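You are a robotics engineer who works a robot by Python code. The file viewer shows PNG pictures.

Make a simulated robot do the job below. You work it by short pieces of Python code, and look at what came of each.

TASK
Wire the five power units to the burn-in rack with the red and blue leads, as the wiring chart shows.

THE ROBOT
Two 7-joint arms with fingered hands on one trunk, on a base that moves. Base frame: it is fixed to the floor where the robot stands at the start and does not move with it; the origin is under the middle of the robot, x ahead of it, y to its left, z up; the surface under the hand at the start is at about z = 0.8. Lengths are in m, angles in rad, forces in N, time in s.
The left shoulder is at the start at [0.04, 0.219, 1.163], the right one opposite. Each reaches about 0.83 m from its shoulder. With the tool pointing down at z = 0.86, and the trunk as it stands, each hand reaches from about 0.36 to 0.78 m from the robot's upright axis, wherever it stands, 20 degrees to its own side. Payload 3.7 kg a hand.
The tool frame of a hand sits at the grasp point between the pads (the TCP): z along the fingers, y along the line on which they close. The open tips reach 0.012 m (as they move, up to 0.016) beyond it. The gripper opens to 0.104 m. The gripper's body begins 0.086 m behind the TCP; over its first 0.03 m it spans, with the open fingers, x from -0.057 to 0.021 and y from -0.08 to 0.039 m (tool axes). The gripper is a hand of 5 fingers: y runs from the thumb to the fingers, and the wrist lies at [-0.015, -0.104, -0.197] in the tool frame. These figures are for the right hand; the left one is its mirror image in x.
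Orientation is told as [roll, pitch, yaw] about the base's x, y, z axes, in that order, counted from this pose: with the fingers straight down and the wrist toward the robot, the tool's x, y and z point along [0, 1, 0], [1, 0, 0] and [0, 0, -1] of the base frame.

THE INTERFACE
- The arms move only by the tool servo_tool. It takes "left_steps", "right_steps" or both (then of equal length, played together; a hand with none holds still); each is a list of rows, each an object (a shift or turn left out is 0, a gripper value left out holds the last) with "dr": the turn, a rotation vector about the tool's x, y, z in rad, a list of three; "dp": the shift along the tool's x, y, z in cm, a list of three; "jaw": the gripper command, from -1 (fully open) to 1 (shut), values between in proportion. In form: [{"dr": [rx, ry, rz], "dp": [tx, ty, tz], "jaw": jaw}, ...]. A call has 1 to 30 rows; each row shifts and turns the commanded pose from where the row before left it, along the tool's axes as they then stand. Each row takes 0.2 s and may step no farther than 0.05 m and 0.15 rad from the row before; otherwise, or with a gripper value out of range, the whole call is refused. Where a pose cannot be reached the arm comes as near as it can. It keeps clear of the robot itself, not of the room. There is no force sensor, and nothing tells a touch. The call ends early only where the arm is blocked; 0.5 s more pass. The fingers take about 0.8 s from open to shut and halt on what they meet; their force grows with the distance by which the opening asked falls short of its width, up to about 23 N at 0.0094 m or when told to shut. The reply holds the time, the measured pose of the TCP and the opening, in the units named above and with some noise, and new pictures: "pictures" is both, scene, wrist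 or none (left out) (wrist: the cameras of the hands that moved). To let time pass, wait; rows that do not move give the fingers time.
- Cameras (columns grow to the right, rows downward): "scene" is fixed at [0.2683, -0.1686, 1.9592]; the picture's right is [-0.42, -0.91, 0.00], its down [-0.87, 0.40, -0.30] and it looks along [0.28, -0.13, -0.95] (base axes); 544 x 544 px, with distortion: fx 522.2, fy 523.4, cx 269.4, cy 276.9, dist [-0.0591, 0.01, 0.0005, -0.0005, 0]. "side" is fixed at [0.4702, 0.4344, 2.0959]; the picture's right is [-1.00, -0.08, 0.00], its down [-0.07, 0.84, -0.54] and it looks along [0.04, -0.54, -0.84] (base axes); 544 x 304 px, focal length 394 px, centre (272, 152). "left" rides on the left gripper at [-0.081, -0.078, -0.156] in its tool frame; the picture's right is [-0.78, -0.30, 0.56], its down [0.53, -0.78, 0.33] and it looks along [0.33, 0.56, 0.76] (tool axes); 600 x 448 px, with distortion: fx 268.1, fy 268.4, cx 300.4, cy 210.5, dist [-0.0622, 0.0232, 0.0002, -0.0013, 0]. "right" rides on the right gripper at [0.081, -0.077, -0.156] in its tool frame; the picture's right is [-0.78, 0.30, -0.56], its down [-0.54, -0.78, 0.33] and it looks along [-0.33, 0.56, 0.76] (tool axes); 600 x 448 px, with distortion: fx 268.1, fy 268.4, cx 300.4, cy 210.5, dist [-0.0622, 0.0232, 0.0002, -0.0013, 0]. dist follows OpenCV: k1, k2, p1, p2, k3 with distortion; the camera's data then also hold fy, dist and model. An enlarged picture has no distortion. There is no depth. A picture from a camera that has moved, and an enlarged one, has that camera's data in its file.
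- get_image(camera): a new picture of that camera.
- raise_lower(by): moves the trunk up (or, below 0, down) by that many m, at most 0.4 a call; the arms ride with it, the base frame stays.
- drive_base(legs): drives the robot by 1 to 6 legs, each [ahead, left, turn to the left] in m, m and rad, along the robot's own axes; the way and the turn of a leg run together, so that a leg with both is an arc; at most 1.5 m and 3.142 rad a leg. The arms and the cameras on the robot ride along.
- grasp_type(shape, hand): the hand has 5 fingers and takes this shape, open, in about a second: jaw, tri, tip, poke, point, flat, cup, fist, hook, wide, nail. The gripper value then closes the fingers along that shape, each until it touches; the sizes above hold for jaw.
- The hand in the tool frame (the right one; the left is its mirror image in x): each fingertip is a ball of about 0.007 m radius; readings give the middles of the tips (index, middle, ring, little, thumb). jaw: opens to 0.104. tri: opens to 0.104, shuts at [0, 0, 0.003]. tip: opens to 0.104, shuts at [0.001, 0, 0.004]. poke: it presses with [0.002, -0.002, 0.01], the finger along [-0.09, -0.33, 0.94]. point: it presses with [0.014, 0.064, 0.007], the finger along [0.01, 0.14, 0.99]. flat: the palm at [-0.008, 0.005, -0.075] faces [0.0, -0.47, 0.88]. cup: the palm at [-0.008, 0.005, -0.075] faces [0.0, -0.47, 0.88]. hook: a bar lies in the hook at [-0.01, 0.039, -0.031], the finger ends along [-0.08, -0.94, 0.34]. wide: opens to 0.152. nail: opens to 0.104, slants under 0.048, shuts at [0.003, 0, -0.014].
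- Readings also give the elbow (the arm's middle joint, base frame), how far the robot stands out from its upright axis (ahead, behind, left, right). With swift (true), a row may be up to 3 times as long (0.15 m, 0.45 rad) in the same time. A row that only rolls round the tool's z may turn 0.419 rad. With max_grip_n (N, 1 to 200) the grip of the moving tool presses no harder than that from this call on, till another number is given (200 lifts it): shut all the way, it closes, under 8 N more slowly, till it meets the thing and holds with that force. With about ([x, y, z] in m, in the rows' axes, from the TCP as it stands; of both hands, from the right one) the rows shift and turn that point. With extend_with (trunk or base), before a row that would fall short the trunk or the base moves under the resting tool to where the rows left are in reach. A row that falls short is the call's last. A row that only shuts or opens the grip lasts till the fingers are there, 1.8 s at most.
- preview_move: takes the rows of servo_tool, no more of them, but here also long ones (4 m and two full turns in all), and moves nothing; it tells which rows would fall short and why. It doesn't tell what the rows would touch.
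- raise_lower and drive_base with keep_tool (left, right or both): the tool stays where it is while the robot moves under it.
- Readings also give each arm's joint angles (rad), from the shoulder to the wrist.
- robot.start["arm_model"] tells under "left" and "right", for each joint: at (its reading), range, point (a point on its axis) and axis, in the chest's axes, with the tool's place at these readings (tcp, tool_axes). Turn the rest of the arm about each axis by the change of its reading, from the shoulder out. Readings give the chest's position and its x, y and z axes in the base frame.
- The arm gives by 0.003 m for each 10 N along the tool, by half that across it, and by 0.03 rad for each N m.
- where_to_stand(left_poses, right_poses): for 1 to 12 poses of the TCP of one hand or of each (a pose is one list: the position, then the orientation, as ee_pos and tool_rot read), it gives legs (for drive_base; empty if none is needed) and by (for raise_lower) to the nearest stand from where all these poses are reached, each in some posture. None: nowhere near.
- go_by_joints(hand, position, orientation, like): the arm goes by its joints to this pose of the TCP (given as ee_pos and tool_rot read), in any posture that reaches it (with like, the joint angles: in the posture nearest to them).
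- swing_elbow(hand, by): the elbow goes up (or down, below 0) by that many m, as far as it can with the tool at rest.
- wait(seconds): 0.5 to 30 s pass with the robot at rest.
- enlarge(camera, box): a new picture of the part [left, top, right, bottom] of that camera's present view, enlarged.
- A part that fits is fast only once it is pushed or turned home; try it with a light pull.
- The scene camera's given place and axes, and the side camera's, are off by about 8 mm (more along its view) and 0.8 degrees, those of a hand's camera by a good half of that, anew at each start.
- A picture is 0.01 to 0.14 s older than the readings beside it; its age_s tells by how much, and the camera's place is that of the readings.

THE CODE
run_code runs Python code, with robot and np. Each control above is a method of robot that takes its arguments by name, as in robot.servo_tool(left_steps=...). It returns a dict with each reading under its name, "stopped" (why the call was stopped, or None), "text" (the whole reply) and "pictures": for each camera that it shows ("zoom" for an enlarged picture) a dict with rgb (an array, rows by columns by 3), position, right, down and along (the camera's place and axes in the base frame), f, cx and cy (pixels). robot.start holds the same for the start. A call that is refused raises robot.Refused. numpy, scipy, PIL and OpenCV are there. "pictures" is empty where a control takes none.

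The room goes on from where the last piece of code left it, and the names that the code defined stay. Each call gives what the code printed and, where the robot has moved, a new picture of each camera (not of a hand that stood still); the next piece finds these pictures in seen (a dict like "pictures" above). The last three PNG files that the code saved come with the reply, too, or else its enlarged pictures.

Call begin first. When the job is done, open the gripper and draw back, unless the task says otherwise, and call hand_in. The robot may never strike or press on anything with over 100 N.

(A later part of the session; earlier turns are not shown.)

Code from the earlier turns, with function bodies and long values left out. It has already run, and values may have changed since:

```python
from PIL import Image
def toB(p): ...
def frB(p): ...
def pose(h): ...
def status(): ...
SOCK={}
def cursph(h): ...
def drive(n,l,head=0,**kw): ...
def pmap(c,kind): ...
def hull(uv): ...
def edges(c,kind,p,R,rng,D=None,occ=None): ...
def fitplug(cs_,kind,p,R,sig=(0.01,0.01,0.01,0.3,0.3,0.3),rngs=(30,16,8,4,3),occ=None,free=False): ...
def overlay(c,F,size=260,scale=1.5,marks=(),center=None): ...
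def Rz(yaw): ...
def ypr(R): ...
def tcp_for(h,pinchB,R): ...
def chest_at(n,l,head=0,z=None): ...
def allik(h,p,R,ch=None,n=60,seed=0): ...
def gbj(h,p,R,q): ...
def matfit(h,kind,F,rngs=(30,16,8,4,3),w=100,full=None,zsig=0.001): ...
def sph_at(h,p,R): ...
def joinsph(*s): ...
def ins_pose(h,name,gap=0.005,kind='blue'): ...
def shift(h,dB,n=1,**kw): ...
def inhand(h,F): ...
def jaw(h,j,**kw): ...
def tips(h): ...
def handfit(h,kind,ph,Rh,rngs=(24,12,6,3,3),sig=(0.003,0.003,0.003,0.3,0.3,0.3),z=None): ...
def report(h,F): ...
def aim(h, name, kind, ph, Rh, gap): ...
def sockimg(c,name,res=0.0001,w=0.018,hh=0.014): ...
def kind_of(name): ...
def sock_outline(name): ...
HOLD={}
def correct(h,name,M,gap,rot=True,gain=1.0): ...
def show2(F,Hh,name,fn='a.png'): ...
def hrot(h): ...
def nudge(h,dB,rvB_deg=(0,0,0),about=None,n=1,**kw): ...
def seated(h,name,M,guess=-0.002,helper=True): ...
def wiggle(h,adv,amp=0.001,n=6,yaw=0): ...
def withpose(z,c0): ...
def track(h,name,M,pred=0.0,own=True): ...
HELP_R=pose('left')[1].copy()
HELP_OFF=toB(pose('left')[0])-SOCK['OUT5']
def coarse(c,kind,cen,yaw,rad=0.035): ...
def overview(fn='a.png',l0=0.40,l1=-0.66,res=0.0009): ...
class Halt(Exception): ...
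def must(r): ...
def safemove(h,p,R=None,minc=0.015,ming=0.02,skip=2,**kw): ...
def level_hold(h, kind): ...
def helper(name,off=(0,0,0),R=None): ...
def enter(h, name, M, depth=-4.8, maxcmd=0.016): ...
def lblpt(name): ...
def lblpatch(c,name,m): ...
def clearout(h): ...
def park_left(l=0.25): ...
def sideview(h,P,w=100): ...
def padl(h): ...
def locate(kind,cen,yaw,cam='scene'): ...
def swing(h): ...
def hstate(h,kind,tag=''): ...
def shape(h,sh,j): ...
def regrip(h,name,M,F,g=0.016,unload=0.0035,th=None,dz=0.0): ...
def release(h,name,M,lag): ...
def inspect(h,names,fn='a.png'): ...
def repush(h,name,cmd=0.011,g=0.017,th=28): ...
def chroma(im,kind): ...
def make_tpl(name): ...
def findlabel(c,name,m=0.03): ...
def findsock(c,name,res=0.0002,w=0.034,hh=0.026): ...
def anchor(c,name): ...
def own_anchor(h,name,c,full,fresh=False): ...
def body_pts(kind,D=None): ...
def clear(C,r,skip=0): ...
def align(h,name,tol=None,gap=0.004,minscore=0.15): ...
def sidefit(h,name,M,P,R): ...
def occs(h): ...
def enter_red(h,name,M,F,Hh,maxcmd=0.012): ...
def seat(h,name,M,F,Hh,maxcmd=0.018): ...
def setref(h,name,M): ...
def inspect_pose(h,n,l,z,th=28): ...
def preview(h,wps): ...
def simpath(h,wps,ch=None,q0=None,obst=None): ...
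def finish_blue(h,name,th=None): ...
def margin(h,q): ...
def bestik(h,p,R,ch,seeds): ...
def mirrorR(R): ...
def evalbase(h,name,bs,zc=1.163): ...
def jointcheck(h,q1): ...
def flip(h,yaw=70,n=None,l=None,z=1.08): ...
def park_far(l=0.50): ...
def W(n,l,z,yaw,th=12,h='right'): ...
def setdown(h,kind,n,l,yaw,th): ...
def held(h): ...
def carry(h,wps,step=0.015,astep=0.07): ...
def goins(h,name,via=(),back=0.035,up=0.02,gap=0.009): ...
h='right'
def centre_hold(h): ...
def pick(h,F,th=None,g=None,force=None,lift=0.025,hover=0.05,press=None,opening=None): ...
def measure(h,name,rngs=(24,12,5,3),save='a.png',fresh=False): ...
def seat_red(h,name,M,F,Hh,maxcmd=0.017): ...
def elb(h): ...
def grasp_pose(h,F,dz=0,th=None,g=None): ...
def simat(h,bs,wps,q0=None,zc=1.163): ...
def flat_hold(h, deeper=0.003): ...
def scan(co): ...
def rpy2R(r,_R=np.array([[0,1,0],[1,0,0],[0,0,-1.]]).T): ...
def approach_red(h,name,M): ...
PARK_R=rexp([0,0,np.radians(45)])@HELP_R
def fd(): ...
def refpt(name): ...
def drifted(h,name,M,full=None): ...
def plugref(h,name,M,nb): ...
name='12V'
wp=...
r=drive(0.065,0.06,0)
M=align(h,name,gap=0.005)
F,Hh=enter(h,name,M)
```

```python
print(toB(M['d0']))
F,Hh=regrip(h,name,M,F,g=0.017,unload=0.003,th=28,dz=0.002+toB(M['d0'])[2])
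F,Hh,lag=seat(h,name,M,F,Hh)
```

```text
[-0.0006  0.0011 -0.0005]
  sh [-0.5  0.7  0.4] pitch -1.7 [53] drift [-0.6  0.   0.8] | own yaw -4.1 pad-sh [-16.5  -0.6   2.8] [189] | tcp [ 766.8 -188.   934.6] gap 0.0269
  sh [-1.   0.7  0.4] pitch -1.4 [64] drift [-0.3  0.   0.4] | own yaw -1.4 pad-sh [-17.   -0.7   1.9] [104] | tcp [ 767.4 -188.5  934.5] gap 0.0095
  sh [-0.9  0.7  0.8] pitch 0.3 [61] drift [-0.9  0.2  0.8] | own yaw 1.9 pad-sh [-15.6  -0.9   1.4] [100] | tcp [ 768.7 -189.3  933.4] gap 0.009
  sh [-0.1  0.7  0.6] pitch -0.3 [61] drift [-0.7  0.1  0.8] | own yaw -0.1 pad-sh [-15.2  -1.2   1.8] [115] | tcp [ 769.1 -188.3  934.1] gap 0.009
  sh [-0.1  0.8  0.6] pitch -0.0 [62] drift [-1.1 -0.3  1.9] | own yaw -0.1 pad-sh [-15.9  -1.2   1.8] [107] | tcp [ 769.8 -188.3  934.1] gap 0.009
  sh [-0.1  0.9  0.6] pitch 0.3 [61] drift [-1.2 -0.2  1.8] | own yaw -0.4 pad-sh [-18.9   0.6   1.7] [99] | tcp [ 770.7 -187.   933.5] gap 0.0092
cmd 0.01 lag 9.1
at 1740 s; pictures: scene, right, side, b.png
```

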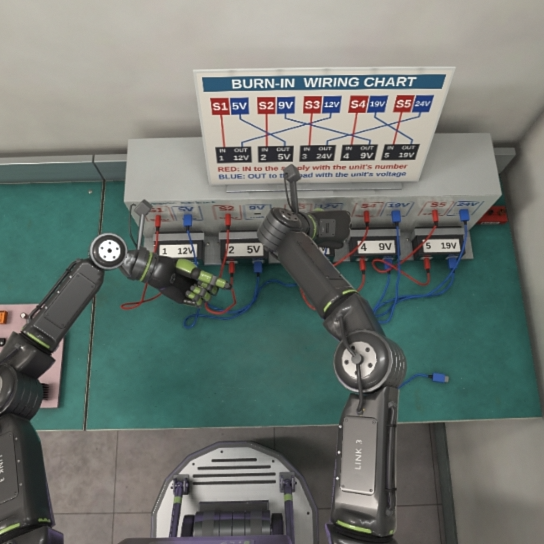

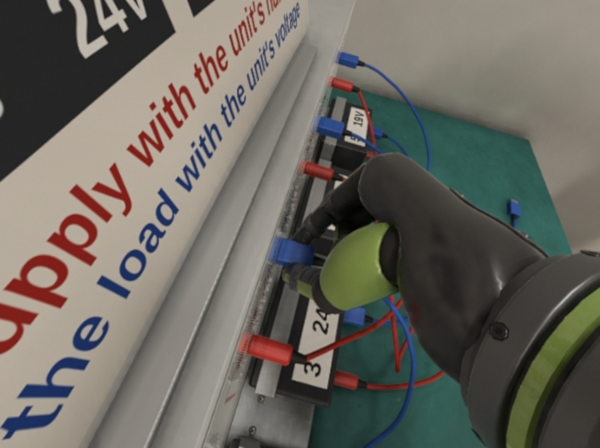

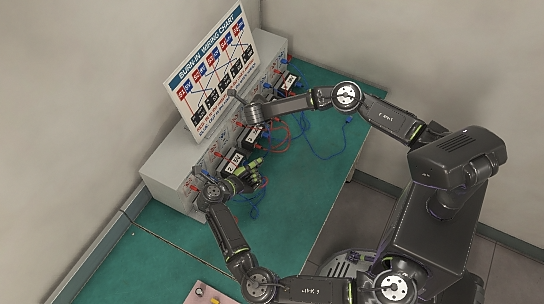

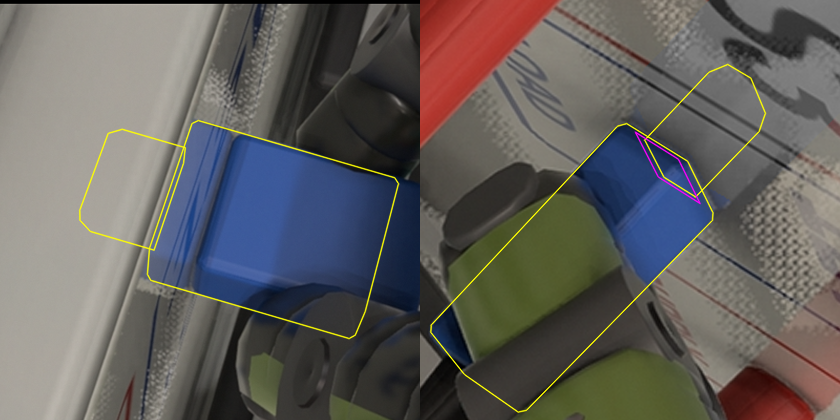

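```python
release(h,name,M,lag)
clearout(h)
safemove('left',frB([0.55,0.385,1.10]),PARK_R,skip=0)
inspect_pose(h,0.75,-0.187+0.03,1.19)
inspect(h,['S3','12V','S4'])
status()
```

```text
camera at [ 0.7477 -0.1532  1.1918]
left B [0.5486 0.3855 1.102 ] z [ 0.41 -0.9   0.17] x [-0.9  -0.43 -0.12] gap 0.0075 tip elb [0.142 0.592 1.158] q [ 1.11  1.52 -1.07  1.68  2.53 -1.01  1.81]
right B [ 0.749  -0.2335  1.0145] z [ 0.47  0.   -0.88] x [ 0.88 -0.    0.47] gap 0.0314 tip elb [ 0.394 -0.278  1.244] q [ 1.86  0.43 -2.09  1.14 -1.95  1.44 -0.65]
base B [0.0675 0.0594] head -0.0 chest z 1.166 t 1748.5
at 1749 s; pictures: scene, right, left, side, a.png
```

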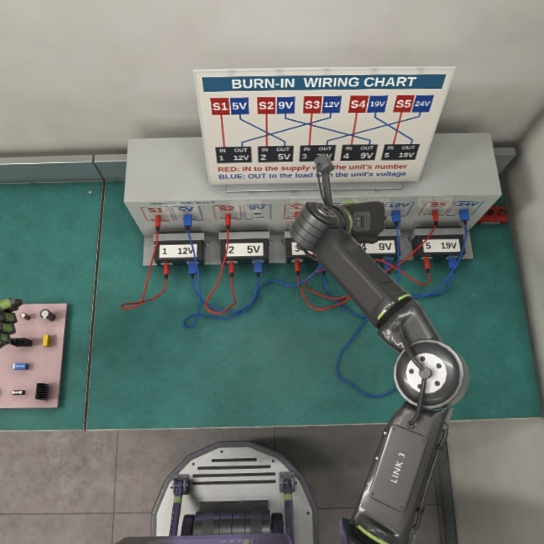

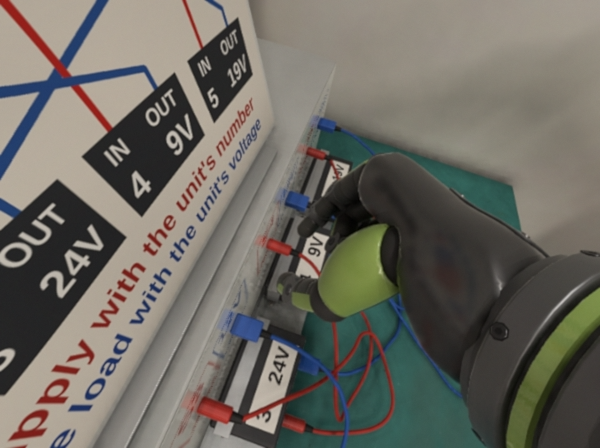

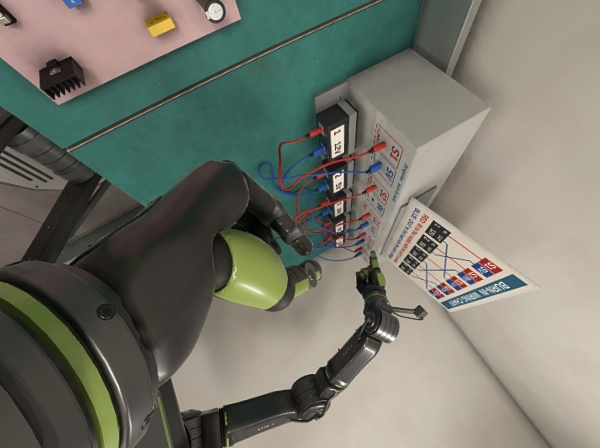

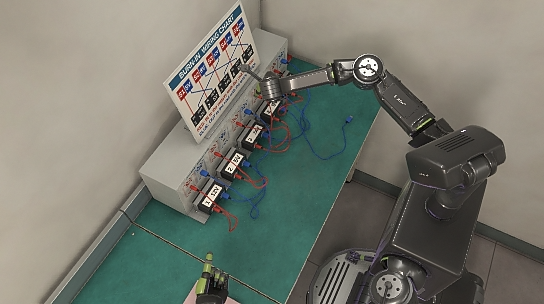

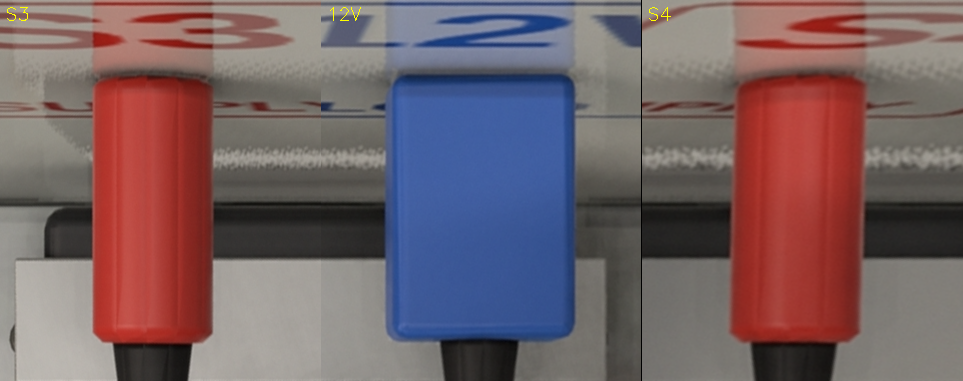

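```python
safemove(h,*W(0.56,-0.20,1.03,0,22))
name='9V'
Fd=locate('blue',[0.44,-0.43],-98)
wp=[W(0.52,-0.3,1.0,0,22),W(0.47,-0.38,0.95,-50,25),W(0.441,-0.43,0.88,-98,27),W(0.441,-0.43,0.808,-98,27),W(0.43,-0.38,0.88,-110,27),W(0.42,-0.25,0.90,-135,27),W(0.42,-0.12,0.89,-175,27),W(0.425,-0.02,0.86,-210,27),W(0.43,0.03,0.83,-225,27),W(0.43,0.03,0.808,-225,27)]
for bs in [(0.05,-0.07,0),(0.0675,0.0,0),(0.0675,0.06,0),(0.05,-0.02,-5)]:
    print(bs); simat('right',bs,wp)
overview(l0=0.30,l1=-0.60,res=0.0009)
```

```text
Traceback (most recent call last):
  File "code267", line 3, in <module>
    Fd=locate('blue',[0.44,-0.43],-98)
  File "code55", line 2, in locate
    z=zoomat(cam,frB([*cen,0.805]),91 if cam in('scene','side') else 130); F=coarse(z,kind,cen,yaw)
                                                                             ~~~~~~^^^^^^^^^^^^^^^^
  File "code41", line 11, in coarse
    if n<2: raise RuntimeError('no plug seen')
            ^^^^^^^^^^^^^^^^^^^^^^^^^^^^^^^^^^
RuntimeError: no plug seen
at 1750 s; pictures: scene, right, side, 4543_zoom.png
```

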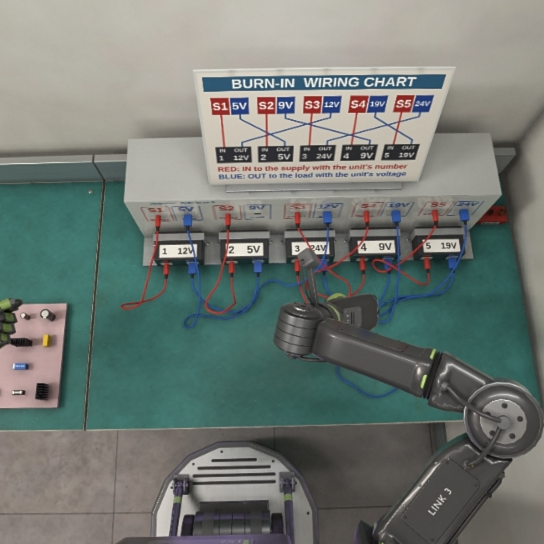

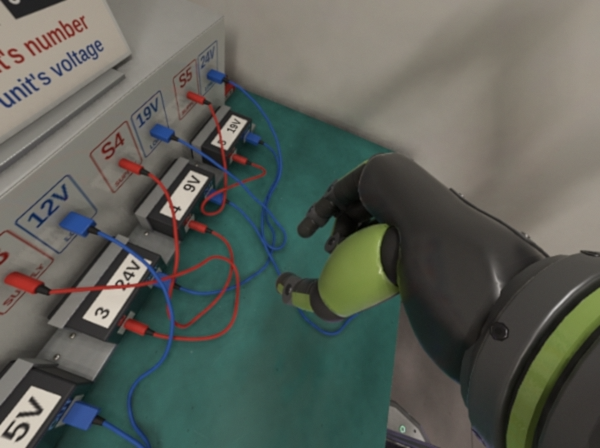

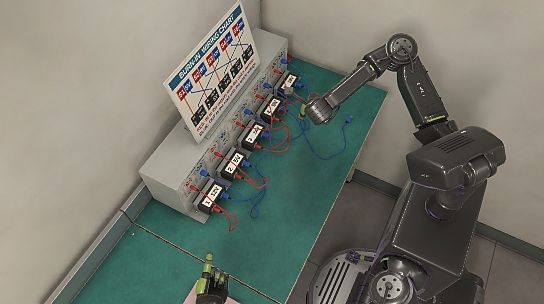

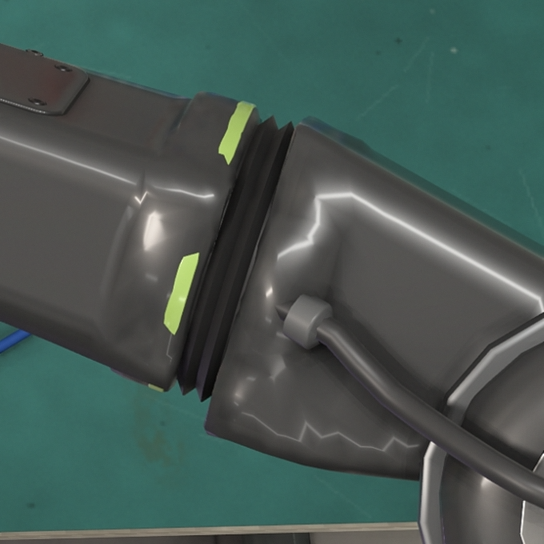

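```python
Fd=locate('blue',[0.44,-0.43],-98,cam='side')
wp=[W(0.52,-0.3,1.0,0,22),W(0.47,-0.38,0.95,-50,25),W(0.441,-0.43,0.88,-98,27),W(0.441,-0.43,0.808,-98,27),W(0.43,-0.38,0.88,-110,27),W(0.42,-0.25,0.90,-135,27),W(0.42,-0.12,0.89,-175,27),W(0.425,-0.02,0.86,-210,27),W(0.43,0.03,0.83,-225,27),W(0.43,0.03,0.808,-225,27)]
for bs in [(0.05,-0.07,0),(0.0675,0.0,0),(0.0675,0.06,0),(0.05,-0.02,-5)]:
    print(bs); simat('right',bs,wp)
status()
```

```text
located [ 0.4381 -0.4387  0.8048] [-99.5   0.1   0.2] [25] [0.39]
(0.05, -0.07, 0)
    [ 0.52 -0.3   1.  ] (0.1391, 'wall') err 0.0 margin 0.23 [ 2.04  0.62 -2.07  2.05 -1.8   1.78 -0.11] elb [ 0.34 -0.46  1.28]
    [ 0.47 -0.38  0.95] (0.1273, 'wall') err 0.0 margin 0.08 [ 1.89  0.66 -2.12  1.85 -1.5   1.93  0.54] elb [ 0.34 -0.47  1.24]
    [ 0.44 -0.43  0.88] (0.0954, 'table') err 0.0 margin 0.15 [ 1.68  0.73 -2.14  1.44 -1.22  1.86  0.94] elb [ 0.34 -0.48  1.18]
    [ 0.44 -0.43  0.81] (0.0234, 'table') err 0.0 margin 0.27 [ 1.53  0.66 -2.16  1.32 -1.27  1.73  0.89] elb [ 0.35 -0.47  1.14]
    [ 0.43 -0.38  0.88] (0.0414, 'table') err 0.0 margin 0.19 [ 1.65  0.68 -2.08  1.43 -1.07  1.82  1.17] elb [ 0.35 -0.47  1.18]
    [ 0.42 -0.25  0.9 ] (0.0987, 'table') err 0.0 margin 0.38 [ 1.64  0.56 -1.98  1.43 -0.78  1.63  1.67] elb [ 0.37 -0.44  1.17]
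    [ 0.42 -0.12  0.89] (0.1054, 'table') err 0.0 margin 0.47 [ 1.61  0.54 -1.97  1.57 -0.67  1.04  2.26] elb [ 0.37 -0.44  1.17]
    [ 0.43 -0.02  0.86] (0.0754, 'table') err 0.0001 margin 0.08 [ 1.73  0.38 -2.23  1.78 -0.78  0.26  2.92] elb [ 0.39 -0.39  1.2 ]
    [0.43 0.03 0.83] (0.0454, 'table') err 0.0 margin 0.05 [ 1.82  0.1  -2.46  1.79 -0.41 -0.16  2.95] elb [ 0.4  -0.3   1.23]
    [0.43 0.03 0.81] (0.0234, 'table') err 0.0002 margin 0.07 [ 1.75  0.09 -2.46  1.75 -0.44 -0.17  2.94] elb [ 0.41 -0.3   1.21]
(0.0675, 0.0, 0)
    [ 0.52 -0.3   1.  ] (0.1494, 'wall') err 0.0002 margin 0.18 [ 2.1   0.86 -2.15  2.16 -1.91  1.76 -0.23] elb [ 0.3  -0.45  1.27]
    [ 0.47 -0.38  0.95] (0.1457, 'wall') err 0.0 margin 0.08 [ 1.94  0.87 -2.18  1.93 -1.63  1.93  0.41] elb [ 0.31 -0.45  1.23]
    [ 0.44 -0.43  0.88] (0.0954, 'table') err 0.0 margin 0.14 [ 1.72  0.88 -2.18  1.46 -1.33  1.87  0.8 ] elb [ 0.32 -0.45  1.18]
    [ 0.44 -0.43  0.81] (0.0234, 'table') err 0.0 margin 0.28 [ 1.55  0.81 -2.2   1.34 -1.36  1.72  0.77] elb [ 0.34 -0.44  1.15]
    [ 0.43 -0.38  0.88] (0.0414, 'table') err 0.0 margin 0.16 [ 1.68  0.84 -2.13  1.47 -1.16  1.84  1.05] elb [ 0.33 -0.44  1.18]
    [ 0.42 -0.25  0.9 ] (0.0987, 'table') err 0.0 margin 0.34 [ 1.67  0.74 -2.03  1.52 -0.84  1.66  1.59] elb [ 0.35 -0.42  1.18]
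    [ 0.42 -0.12  0.89] (0.1054, 'table') err 0.0 margin 0.42 [ 1.64  0.74 -2.01  1.68 -0.7   1.09  2.18] elb [ 0.35 -0.42  1.17]
    [ 0.43 -0.02  0.86] (0.0754, 'table') err 0.0001 margin 0.15 [ 1.74  0.62 -2.25  1.92 -0.86  0.31  2.86] elb [ 0.37 -0.39  1.2 ]
    [0.43 0.03 0.83] (0.0454, 'table') err 0.0009 margin 0.05 [ 1.84  0.31 -2.52  1.96 -0.58 -0.18  2.95] elb [ 0.41 -0.3   1.23]
    [0.43 0.03 0.81] (0.0234, 'table') err 0.0002 margin 0.05 [ 1.77  0.3  -2.51  1.92 -0.58 -0.2   2.92] elb [ 0.41 -0.3   1.21]
(0.0675, 0.06, 0)
    [ 0.52 -0.3   1.  ] (0.172, 'wall') err 0.0 margin 0.18 [ 2.16  1.05 -2.22  2.15 -2.02  1.72 -0.41] elb [ 0.26 -0.42  1.25]
    [ 0.47 -0.38  0.95] (0.1669, 'table') err 0.0 margin 0.09 [ 1.98  1.02 -2.23  1.9  -1.76  1.92  0.24] elb [ 0.28 -0.42  1.23]
    [ 0.44 -0.43  0.88] (0.0954, 'table') err 0.0 margin 0.14 [ 1.72  0.95 -2.21  1.36 -1.41  1.87  0.63] elb [ 0.3  -0.41  1.18]
    [ 0.44 -0.43  0.81] (0.0234, 'table') err 0.0 margin 0.29 [ 1.55  0.88 -2.22  1.24 -1.42  1.72  0.61] elb [ 0.32 -0.39  1.15]
    [ 0.43 -0.38  0.88] (0.0414, 'table') err 0.0 margin 0.13 [ 1.69  0.92 -2.15  1.38 -1.24  1.88  0.89] elb [ 0.31 -0.4   1.18]
    [ 0.42 -0.25  0.9 ] (0.0987, 'table') err 0.0 margin 0.27 [ 1.69  0.85 -2.06  1.48 -0.89  1.74  1.47] elb [ 0.33 -0.38  1.18]
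    [ 0.42 -0.12  0.89] (0.1054, 'table') err 0.0 margin 0.43 [ 1.65  0.88 -2.02  1.66 -0.71  1.2   2.08] elb [ 0.33 -0.39  1.17]
    [ 0.43 -0.02  0.86] (0.0754, 'table') err 0.0001 margin 0.28 [ 1.7   0.83 -2.19  1.94 -0.87  0.46  2.72] elb [ 0.33 -0.38  1.18]
    [0.43 0.03 0.83] (0.0454, 'table') err 0.0023 margin 0.05 [ 1.82  0.54 -2.52  2.   -0.76 -0.06  2.95] elb [ 0.38 -0.31  1.22]
    [0.43 0.03 0.81] (0.0234, 'table') err 0.0003 margin 0.06 [ 1.76  0.53 -2.51  1.96 -0.7  -0.09  2.86] elb [ 0.39 -0.31  1.2 ]
(0.05, -0.02, -5)
    [ 0.52 -0.3   1.  ] (0.1571, 'wall') err 0.0 margin 0.25 [ 2.04  0.65 -2.09  2.01 -1.87  1.71 -0.25] elb [ 0.29 -0.44  1.27]
    [ 0.47 -0.38  0.95] (0.1531, 'wall') err 0.0 margin 0.1 [ 1.88  0.66 -2.12  1.78 -1.6   1.91  0.38] elb [ 0.31 -0.44  1.23]
    [ 0.44 -0.43  0.88] (0.0954, 'table') err 0.0 margin 0.11 [ 1.66  0.67 -2.12  1.3  -1.3   1.9   0.77] elb [ 0.31 -0.44  1.18]
    [ 0.44 -0.43  0.81] (0.0234, 'table') err 0.0 margin 0.23 [ 1.5   0.6  -2.14  1.17 -1.34  1.78  0.73] elb [ 0.33 -0.43  1.14]
    [ 0.43 -0.38  0.88] (0.0414, 'table') err 0.0 margin 0.12 [ 1.62  0.63 -2.06  1.3  -1.15  1.89  1.02] elb [ 0.32 -0.43  1.17]
    [ 0.42 -0.25  0.9 ] (0.0987, 'table') err 0.0 margin 0.28 [ 1.61  0.53 -1.95  1.33 -0.84  1.73  1.57] elb [ 0.34 -0.41  1.17]
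    [ 0.42 -0.12  0.89] (0.1054, 'table') err 0.0 margin 0.51 [ 1.58  0.54 -1.92  1.5  -0.7   1.17  2.18] elb [ 0.34 -0.41  1.16]
    [ 0.43 -0.02  0.86] (0.0754, 'table') err 0.0 margin 0.16 [ 1.66  0.46 -2.13  1.76 -0.83  0.41  2.84] elb [ 0.35 -0.39  1.18]
    [0.43 0.03 0.83] (0.0454, 'table') err 0.0 margin 0.05 [ 1.79  0.18 -2.42  1.8  -0.55 -0.06  2.95] elb [ 0.38 -0.31  1.22]
    [0.43 0.03 0.81] (0.0234, 'table') err 0.0002 margin 0.07 [ 1.72  0.18 -2.42  1.76 -0.58 -0.07  2.93] elb [ 0.38 -0.31  1.2 ]
left B [0.5484 0.3849 1.1022] z [ 0.4  -0.9   0.17] x [-0.9  -0.43 -0.12] gap 0.0075 tip elb [0.143 0.591 1.156] q [ 1.12  1.51 -1.07  1.68  2.53 -1.01  1.82]
right B [ 0.5593 -0.2016  1.0338] z [ 0.37 -0.   -0.93] x [0.93 0.   0.37] gap 0.0314 tip elb [ 0.339 -0.35   1.284] q [ 2.1   0.68 -2.07  1.97 -1.81  1.78 -0.28]
base B [0.0675 0.0594] head -0.0 chest z 1.1626 t 1750.5
at 1750 s; pictures: 4546_zoom.png
```

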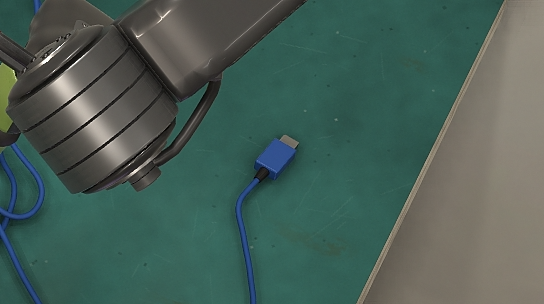

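```python
print(evalbase('right','9V',(0.0675,0.06,0)),evalbase('right','9V',(0.087,0.11,4)))
for w in wp[:3]: safemove(h,*w); print(elb(h))
jaw(h,0.5)
safemove(h,*grasp_pose(h,Fd,0.05,27))
F=matfit(h,'blue',Fd,rngs=(40,20,8,4,3))
H=pick(h,F,th=27); print(fd())
```

```text
(-1, 0.48) (0.41, 0.51)
[ 0.26  -0.426  1.25 ]
[ 0.277 -0.425  1.225]
[ 0.302 -0.411  1.184]
mat fit [ 0.4366 -0.4415  0.8057] [-100.9    0.5    0.1] [108] [0.06]
mat fit [ 0.4379 -0.4414  0.8051] [-101.     0.6   -0.6] [130] [0.14]
mat fit [ 0.4381 -0.4418  0.8052] [-101.     0.5   -0.6] [142] [0.23]
pad-shoulder in plug axes [-13.6  -1.    4.2] pad z 0.8105
plug [ 0.438  -0.443   0.8268] ypr [-100.9    1.    -2.8] n [102] [0.18] idx in plug [-13.3 -14.4   2.3] thumb [-13.4  14.6   5.9] gap 0.0103
0.0292
at 1763 s; pictures: scene, right, side, a.png
```

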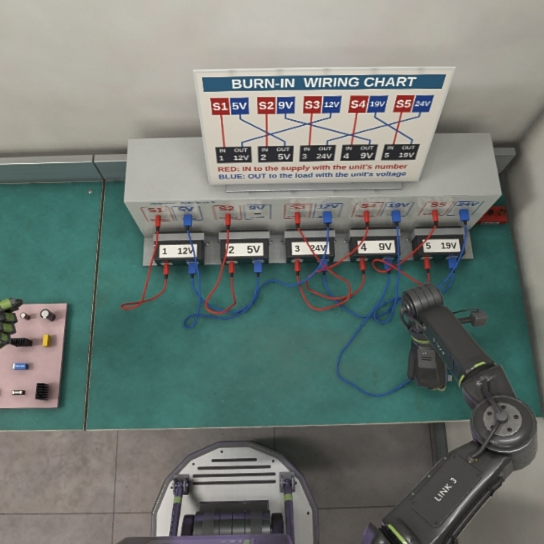

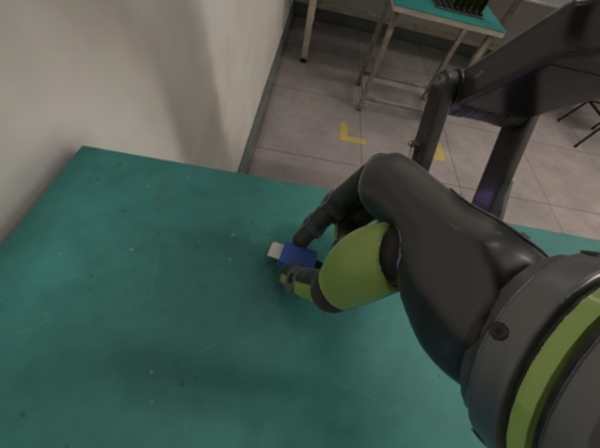

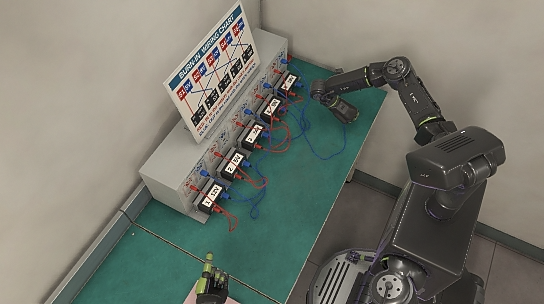

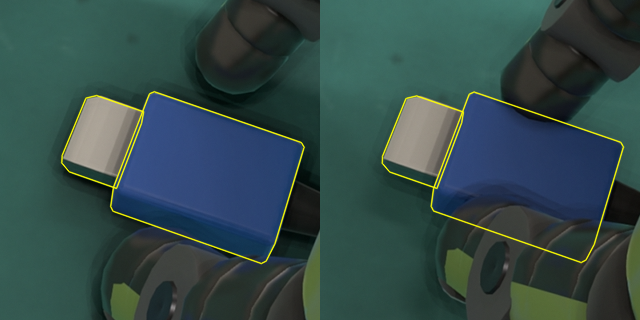

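```python
via=[W(0.415,-0.41,0.88,-122,27),W(0.395,-0.31,0.92,-155,27),W(0.40,-0.19,0.92,-185,27),W(0.415,-0.08,0.88,-203,27),W(0.44,0.01,0.835,-213,27)]
simat(h,(0.0675,0.06,0),[pose(h)]+via)
```

```text
[ 0.44 -0.43  0.83] (0.0471, 'table') err 0.0001 margin 0.23 [ 1.6   0.91 -2.2   1.26 -1.39  1.77  0.64] elb [ 0.32 -0.4   1.16]
    [ 0.42 -0.41  0.88] (0.0632, 'table') err 0.0 margin 0.12 [ 1.68  1.   -2.15  1.28 -1.18  1.89  0.92] elb [ 0.29 -0.41  1.17]
    [ 0.4  -0.31  0.92] (0.1034, 'table') err 0.0 margin 0.26 [ 1.75  1.11 -2.07  1.48 -0.84  1.74  1.58] elb [ 0.27 -0.43  1.18]
    [ 0.4  -0.19  0.92] (0.1354, 'table') err 0.0 margin 0.38 [ 1.76  1.15 -2.06  1.76 -0.73  1.26  2.13] elb [ 0.25 -0.44  1.18]
    [ 0.42 -0.08  0.88] (0.0954, 'table') err 0.0 margin 0.3 [ 1.69  1.   -2.11  1.92 -0.8   0.73  2.51] elb [ 0.29 -0.41  1.18]
    [0.44 0.01 0.84] (0.0504, 'table') err 0.0 margin 0.2 [ 1.64  0.71 -2.21  1.86 -0.89  0.35  2.8 ] elb [ 0.36 -0.35  1.17]
at 1763 s; pictures: none, as the robot has not moved
```

```python
for w in via:
    carry(h,[w],step=0.02,astep=0.08); print(fd(),elb(h))
setdown(h,'blue',0.44,0.01,-213,27)
Fd=locate('blue',[0.44,0.01],147,cam='right')
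```

```text
0.0292 [ 0.292 -0.42   1.17 ]
0.0292 [ 0.267 -0.438  1.186]
0.0301 [ 0.252 -0.445  1.185]
0.0281 [ 0.296 -0.418  1.179]
0.0281 [ 0.361 -0.358  1.17 ]
Traceback (most recent call last):
  File "code271", line 4, in <module>
    Fd=locate('blue',[0.44,0.01],147,cam='right')
  File "code55", line 2, in locate
    z=zoomat(cam,frB([*cen,0.805]),91 if cam in('scene','side') else 130); F=coarse(z,kind,cen,yaw)
                                                                             ~~~~~~^^^^^^^^^^^^^^^^
  File "code41", line 11, in coarse
    if n<2: raise RuntimeError('no plug seen')
            ^^^^^^^^^^^^^^^^^^^^^^^^^^^^^^^^^^
RuntimeError: no plug seen
at 1777 s; pictures: scene, right, side, 4580_zoom.png
```

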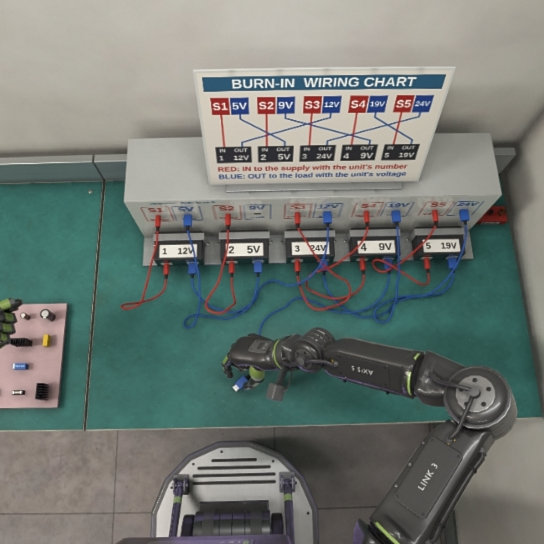

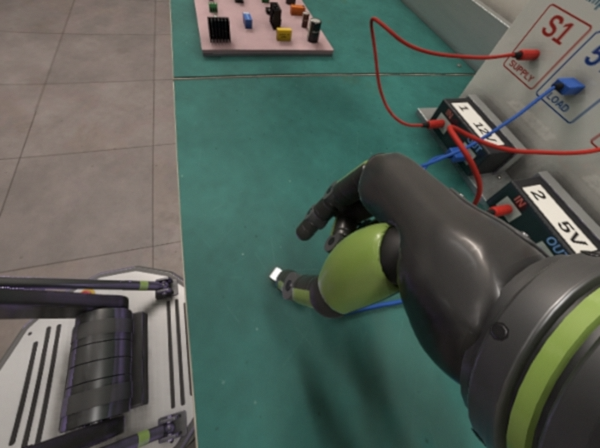

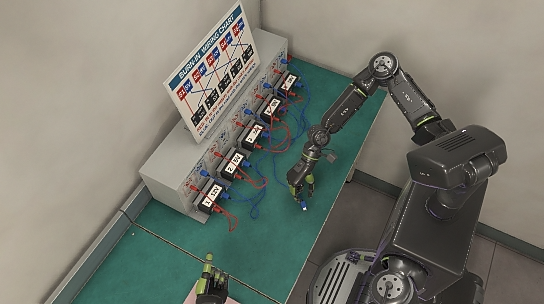

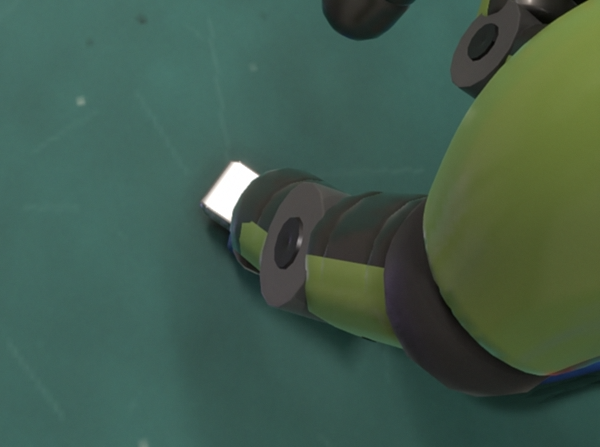

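```python
Fd=locate('blue',[0.44,0.01],140)
for w in [W(0.44,0.01,0.92,-170,22),W(0.44,0.0,0.94,-110,18),W(0.44,0.0,0.93,-50,14)]: safemove(h,*w)
REV=180; TH=14
safemove(h,*grasp_pose(h,Fd,0.05,14))
F=matfit(h,'blue',Fd,rngs=(40,20,8,4,3))
Image.fromarray(overlay(F['cams'][0],F,400,1.2)).save('b.png')
overview(l0=0.30,l1=-0.60,res=0.0009)
```

```text
located [0.4333 0.0158 0.8048] [131.9  -0.1  -0.6] [48] [0.18]
mat fit [0.4325 0.0142 0.8041] [132.    0.1   0.7] [109] [0.15]
at 1785 s; pictures: scene, right, side, b.png, a.png
```

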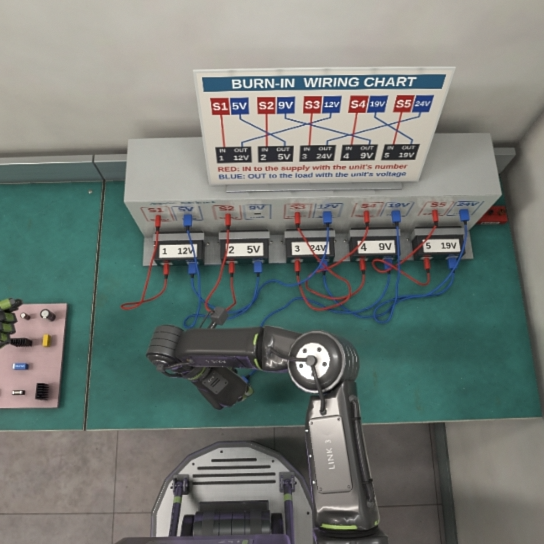

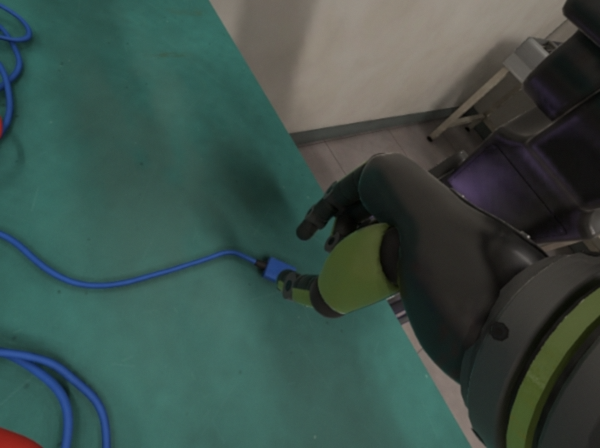

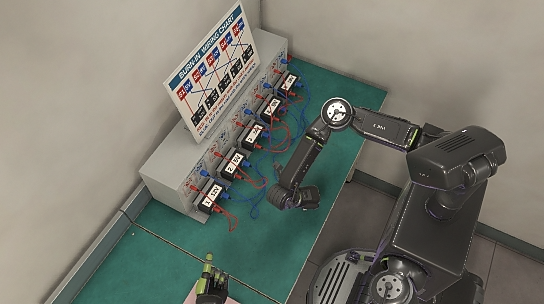

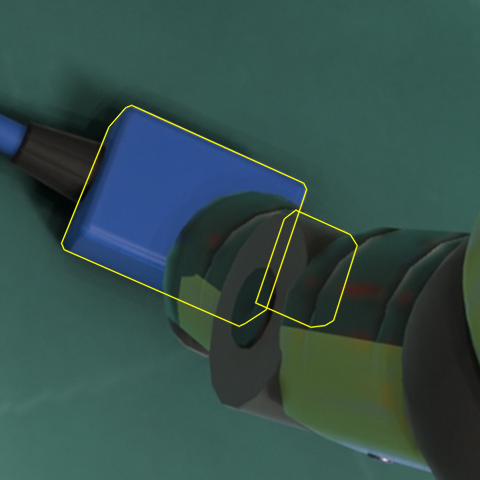

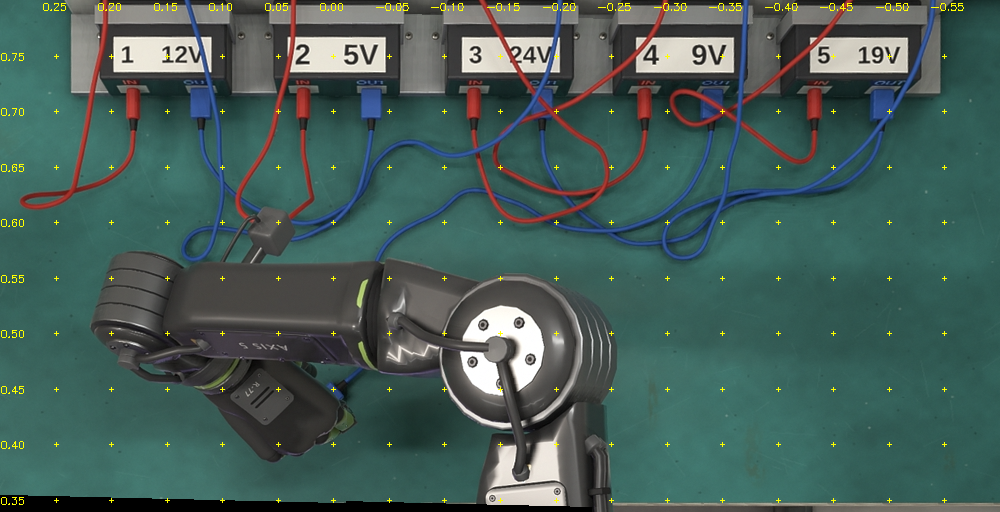

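```python
H=pick(h,F,th=14,lift=0.02); print(fd())
via=[W(0.42,0.015,0.83,-72,14),W(0.425,0.02,0.83,-112,14),W(0.46,0.0,0.83,-152,14),W(0.505,-0.025,0.825,-185,14)]
simpath(h,via)
for w in via:
    carry(h,[w],step=0.02,astep=0.08); print(fd())
setdown(h,'blue',0.505,-0.025,-185,14)
REV=0; TH=27
```

```text
mat fit [0.4321 0.0137 0.8051] [132.5   1.    0.5] [149] [0.17]
mat fit [0.4335 0.0137 0.8053] [132.3   0.7   0.6] [150] [0.18]
pad-shoulder in plug axes [-13.   -0.    2.6] pad z 0.8074
plug [0.4325 0.0132 0.8235] ypr [132.9   1.2   1.5] n [110] [0.39] idx in plug [-13.   14.    1.9] thumb [-12.1 -15.3   4.1] gap 0.0131
0.0294
    [0.42 0.02 0.83] (0.0473, 'table') 0.22 0.0 [ 1.5   0.04 -1.95  1.39 -1.13  1.7   1.07]
    [0.43 0.02 0.83] (0.0498, 'table') 0.23 0.0 [ 1.46  0.21 -1.89  1.35 -0.96  1.49  1.49]
    [0.46 0.   0.83] (0.0498, 'table') 0.3 0.0 [ 1.46  0.46 -1.87  1.43 -0.89  1.17  1.87]
    [ 0.51 -0.03  0.83] (0.0448, 'table') 0.37 0.0 [ 1.47  0.63 -1.91  1.49 -0.9   0.85  2.22]
0.0294
0.0291
0.0291
0.0291
at 1802 s; pictures: scene, right, side, a.png
```

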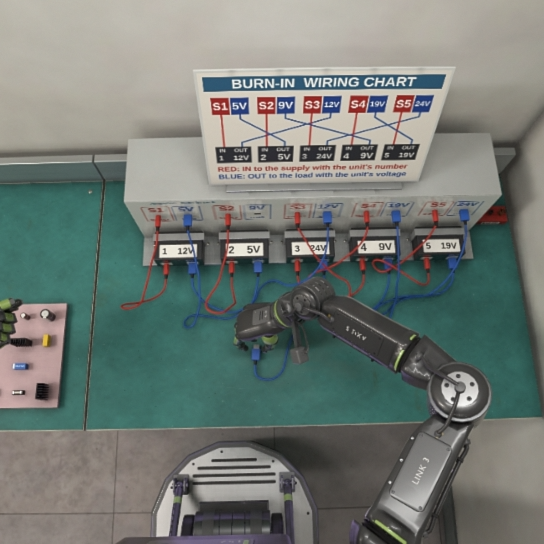

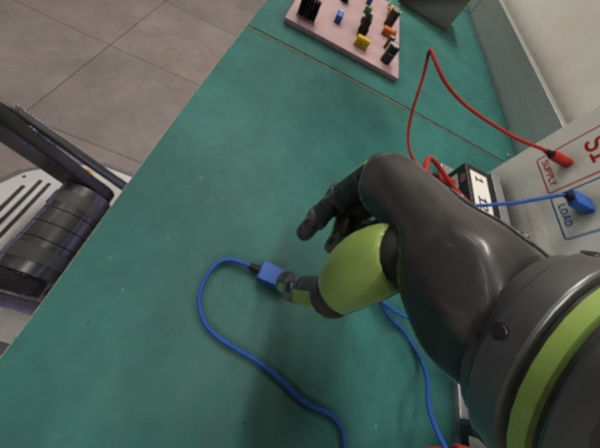

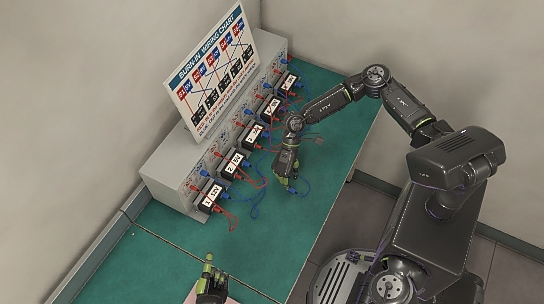

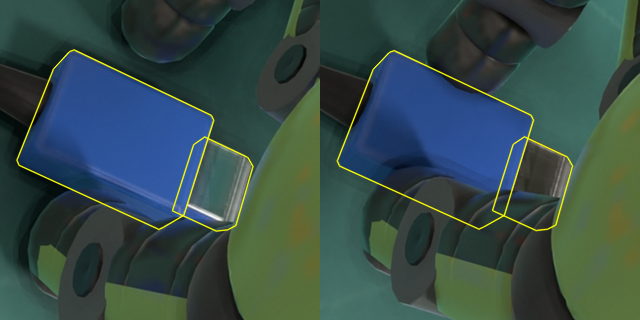

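```python
Fd=locate('blue',[0.505,-0.025],-5,cam='right')
for w in [W(0.50,-0.03,0.95,-150,18),W(0.50,-0.04,0.97,-90,20),W(0.50,-0.06,0.97,-25,22)]: safemove(h,*w)
r=drive(0.087,0.11,4); print(r['stopped']); status()
safemove(h,*grasp_pose(h,Fd,0.10,27))
safemove(h,*grasp_pose(h,Fd,0.05,27))
F=matfit(h,'blue',Fd,rngs=(40,20,8,4,3))
H=pick(h,F,th=27); print(fd())
```

```text
located [ 0.4994 -0.0141  0.8048] [84.  -0.1 -0.4] [27] [1.21]
Traceback (most recent call last):
  File "code274", line 1, in <module>
    Fd=locate('blue',[0.505,-0.025],-5,cam='right')
  File "code55", line 4, in locate
    if abs((ypr(F['R'])[0]-yaw+180)%360-180)>25: Image.fromarray(overlay(z,F,400,1.2)).save('a.png'); raise Halt('locate: odd direction')
                                                                                                      ^^^^^^^^^^^^^^^^^^^^^^^^^^^^^^^^^^^
Halt: locate: odd direction
at 1802 s; pictures: a.png
```

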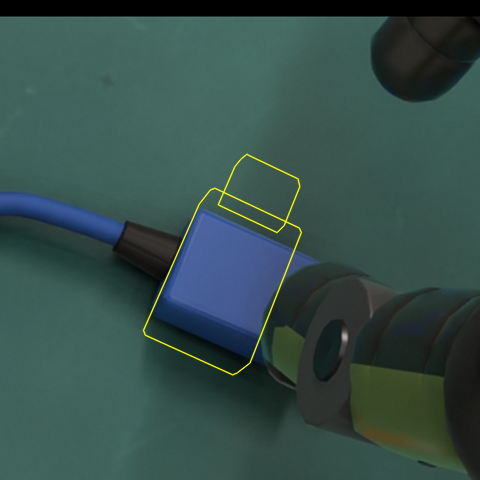

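```python
for w in [W(0.50,-0.03,0.95,-150,18),W(0.49,-0.04,0.97,-90,20),W(0.46,-0.06,0.97,-25,22)]: safemove(h,*w)
r=drive(0.087,0.11,4); print(r['stopped']); status()
Fd=locate('blue',[0.505,-0.025],-5,cam='right')
Image.fromarray(overlay(Fd['cams'][0],Fd,400,1.2)).save('a.png')
```

```text
None
left B [0.5444 0.4674 1.103 ] z [ 0.46 -0.87  0.17] x [-0.87 -0.49 -0.12] gap 0.0075 tip elb [0.127 0.645 1.16 ] q [ 1.11  1.51 -1.08  1.68  2.53 -1.    1.81]
right B [0.4856 0.0182 0.9747] z [ 0.35 -0.14 -0.93] x [ 0.87 -0.33  0.37] gap 0.0244 tip elb [ 0.437 -0.12   1.278] q [ 1.96  0.16 -2.02  1.89 -1.3   1.84  0.57]
base B [0.0859 0.1083] head 4.2 chest z 1.1665 t 1810.9
located [ 0.5155 -0.0287  0.8048] [-4.8 -0.4 -0.5] [85] [0.17]
at 1811 s; pictures: scene, right, left, side, a.png
```

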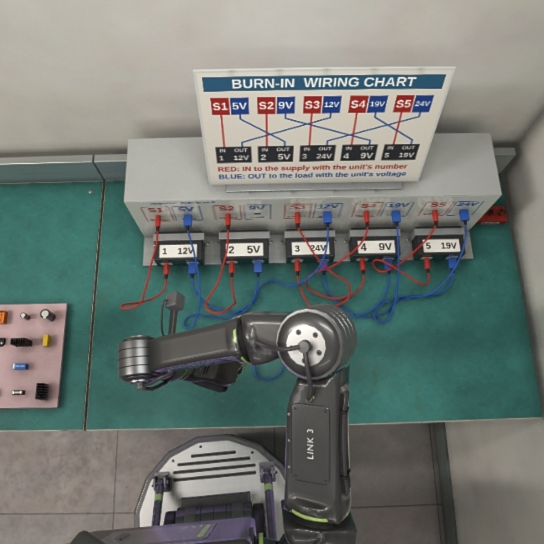

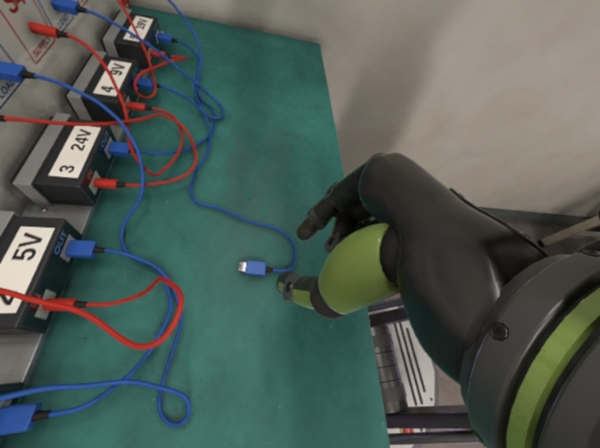

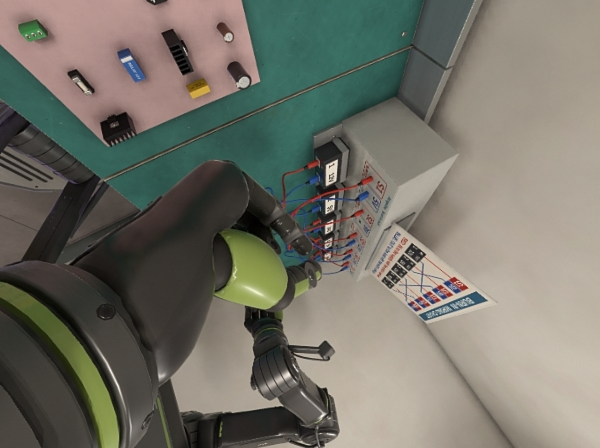

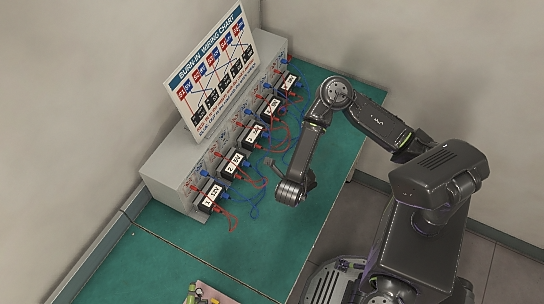

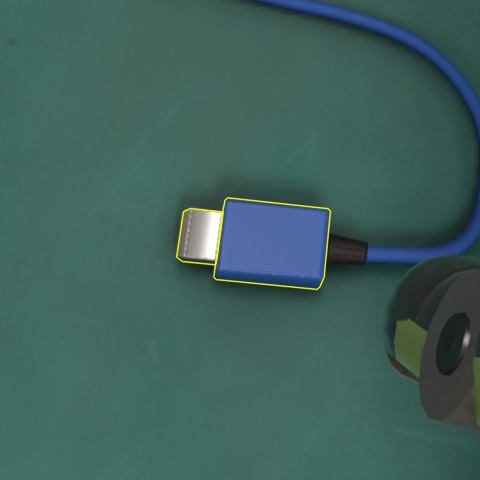

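```python
print(REV,TH,name)
safemove(h,*grasp_pose(h,Fd,0.10,27))
safemove(h,*grasp_pose(h,Fd,0.05,27))
F=matfit(h,'blue',Fd,rngs=(40,20,8,4,3))
H=pick(h,F,th=27); print(fd())
via=[W(0.53,-0.04,0.88,-3,27),W(0.59,-0.045,0.94,0,27),W(0.67,-0.04,0.945,0,27)]
simpath(h,via)
carry(h,via,step=0.02,astep=0.08); print(fd())
H=handfit(h,'blue',*HOLD[h],rngs=(24,12,6,3),sig=(0.002,0.002,0.0007,0.02,0.03,0.15)); report(h,H); HOLD[h]=inhand(h,H)
Image.fromarray(overlay(H['cams'][0],H,440,1.0)).save('a.png')
simpath('left',[(frB(SOCK[name]+HELP_OFF+[-0.025,0,0]),HELP_R)])
```

```text
0 27 9V
mat fit [ 0.5162 -0.0278  0.8043] [-4.9  0.1 -0.4] [100] [0.06]
mat fit [ 0.5159 -0.0286  0.8055] [-5.3  0.6 -0.4] [125] [0.1]
mat fit [ 0.5161 -0.0281  0.8053] [-5.2  0.5 -0.8] [142] [0.33]
pad-shoulder in plug axes [-9.3 -1.   4.9] pad z 0.8109
plug [ 0.5154 -0.0263  0.8255] ypr [-3.8  1.4 -2.1] n [102] [0.17] idx in plug [-11.2 -15.9   4.9] thumb [-10.3  12.7   6.1] gap 0.0114
0.0286
    [ 0.53 -0.04  0.88] (0.0704, 'table') 0.34 0.0 [ 1.8   0.33 -2.22  2.04 -1.87  1.7   0.43]
    [ 0.59 -0.05  0.94] (0.1104, 'table') 0.35 0.0 [ 1.93  0.39 -2.18  1.92 -1.83  1.67  0.14]
    [ 0.67 -0.04  0.95] (0.1123, 'rack') 0.34 0.0 [ 1.89  0.32 -2.18  1.59 -1.85  1.59 -0.1 ]
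0.0291
plug [ 0.6803 -0.0424  0.9399] ypr [ 0.3  2.6 -2.4] n [84] [0.18] idx in plug [-10.1 -14.2   3.7] thumb [-10.6  14.8   5.8] gap 0.012
    [0.6  0.18 1.01] (0.0983, 'rack') 0.09 0.0 [ 1.24  0.51 -1.22  1.05  2.33 -1.44  1.51]
at 1822 s; pictures: scene, right, side, a.png
```

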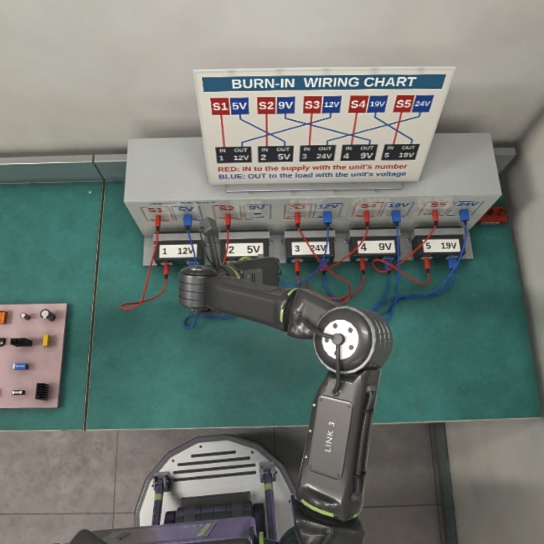

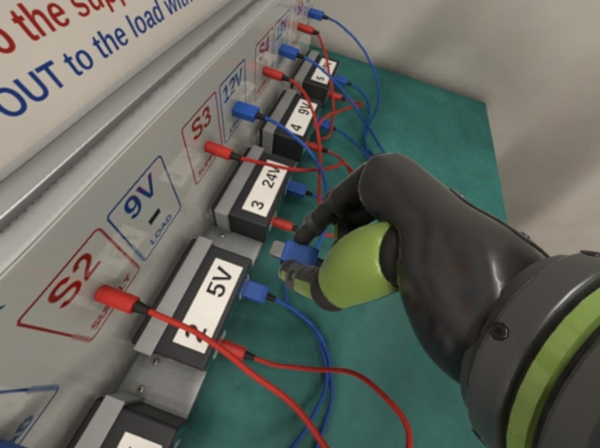

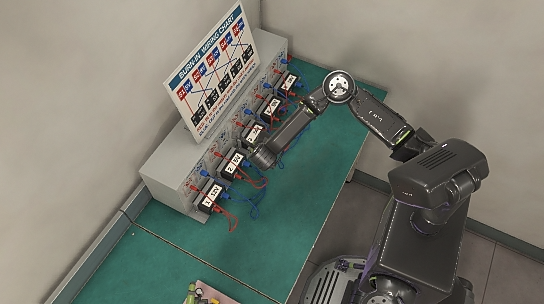

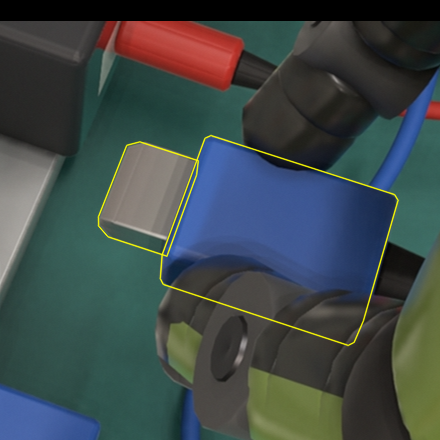

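```python
goins(h,name,[],back=0.03,up=0.005,gap=0.013)
helper(name,off=[-0.025,0,0])
M=align(h,name,gap=0.010)
```

```text
anchor score 0.62 [-0.8  1.  -0.8]
plug [ 0.7631 -0.0359  0.9281] ypr [-0.6 -0.4  0. ] n [106] [0.23] idx in plug [ -8.4 -16.8   3.9] thumb [-9.3 12.3  4.7] gap 0.0122
9V  tip [-13.37   0.51  -0.71] ypr [ 0.5 -0.8  0.2] n [85, 35] [0.18, 0.57] shifts [ 0.8 -0.   0.2] [-1.6 -0.1 -0.3] [0.46, 0.38] ph [ 6.4 -1.2 11.8]
9V  tip [-10.45   0.38  -0.38] ypr [ 0.5 -0.6  0.2] n [95, 49] [0.32, 0.33] shifts [-0.8  0.5 -0.4] [-1.5 -0.1 -0.2] [0.47, 0.39] ph [ 7.9 -1.1 13.6]
at 1827 s; pictures: scene, right, left, side, a.png
```

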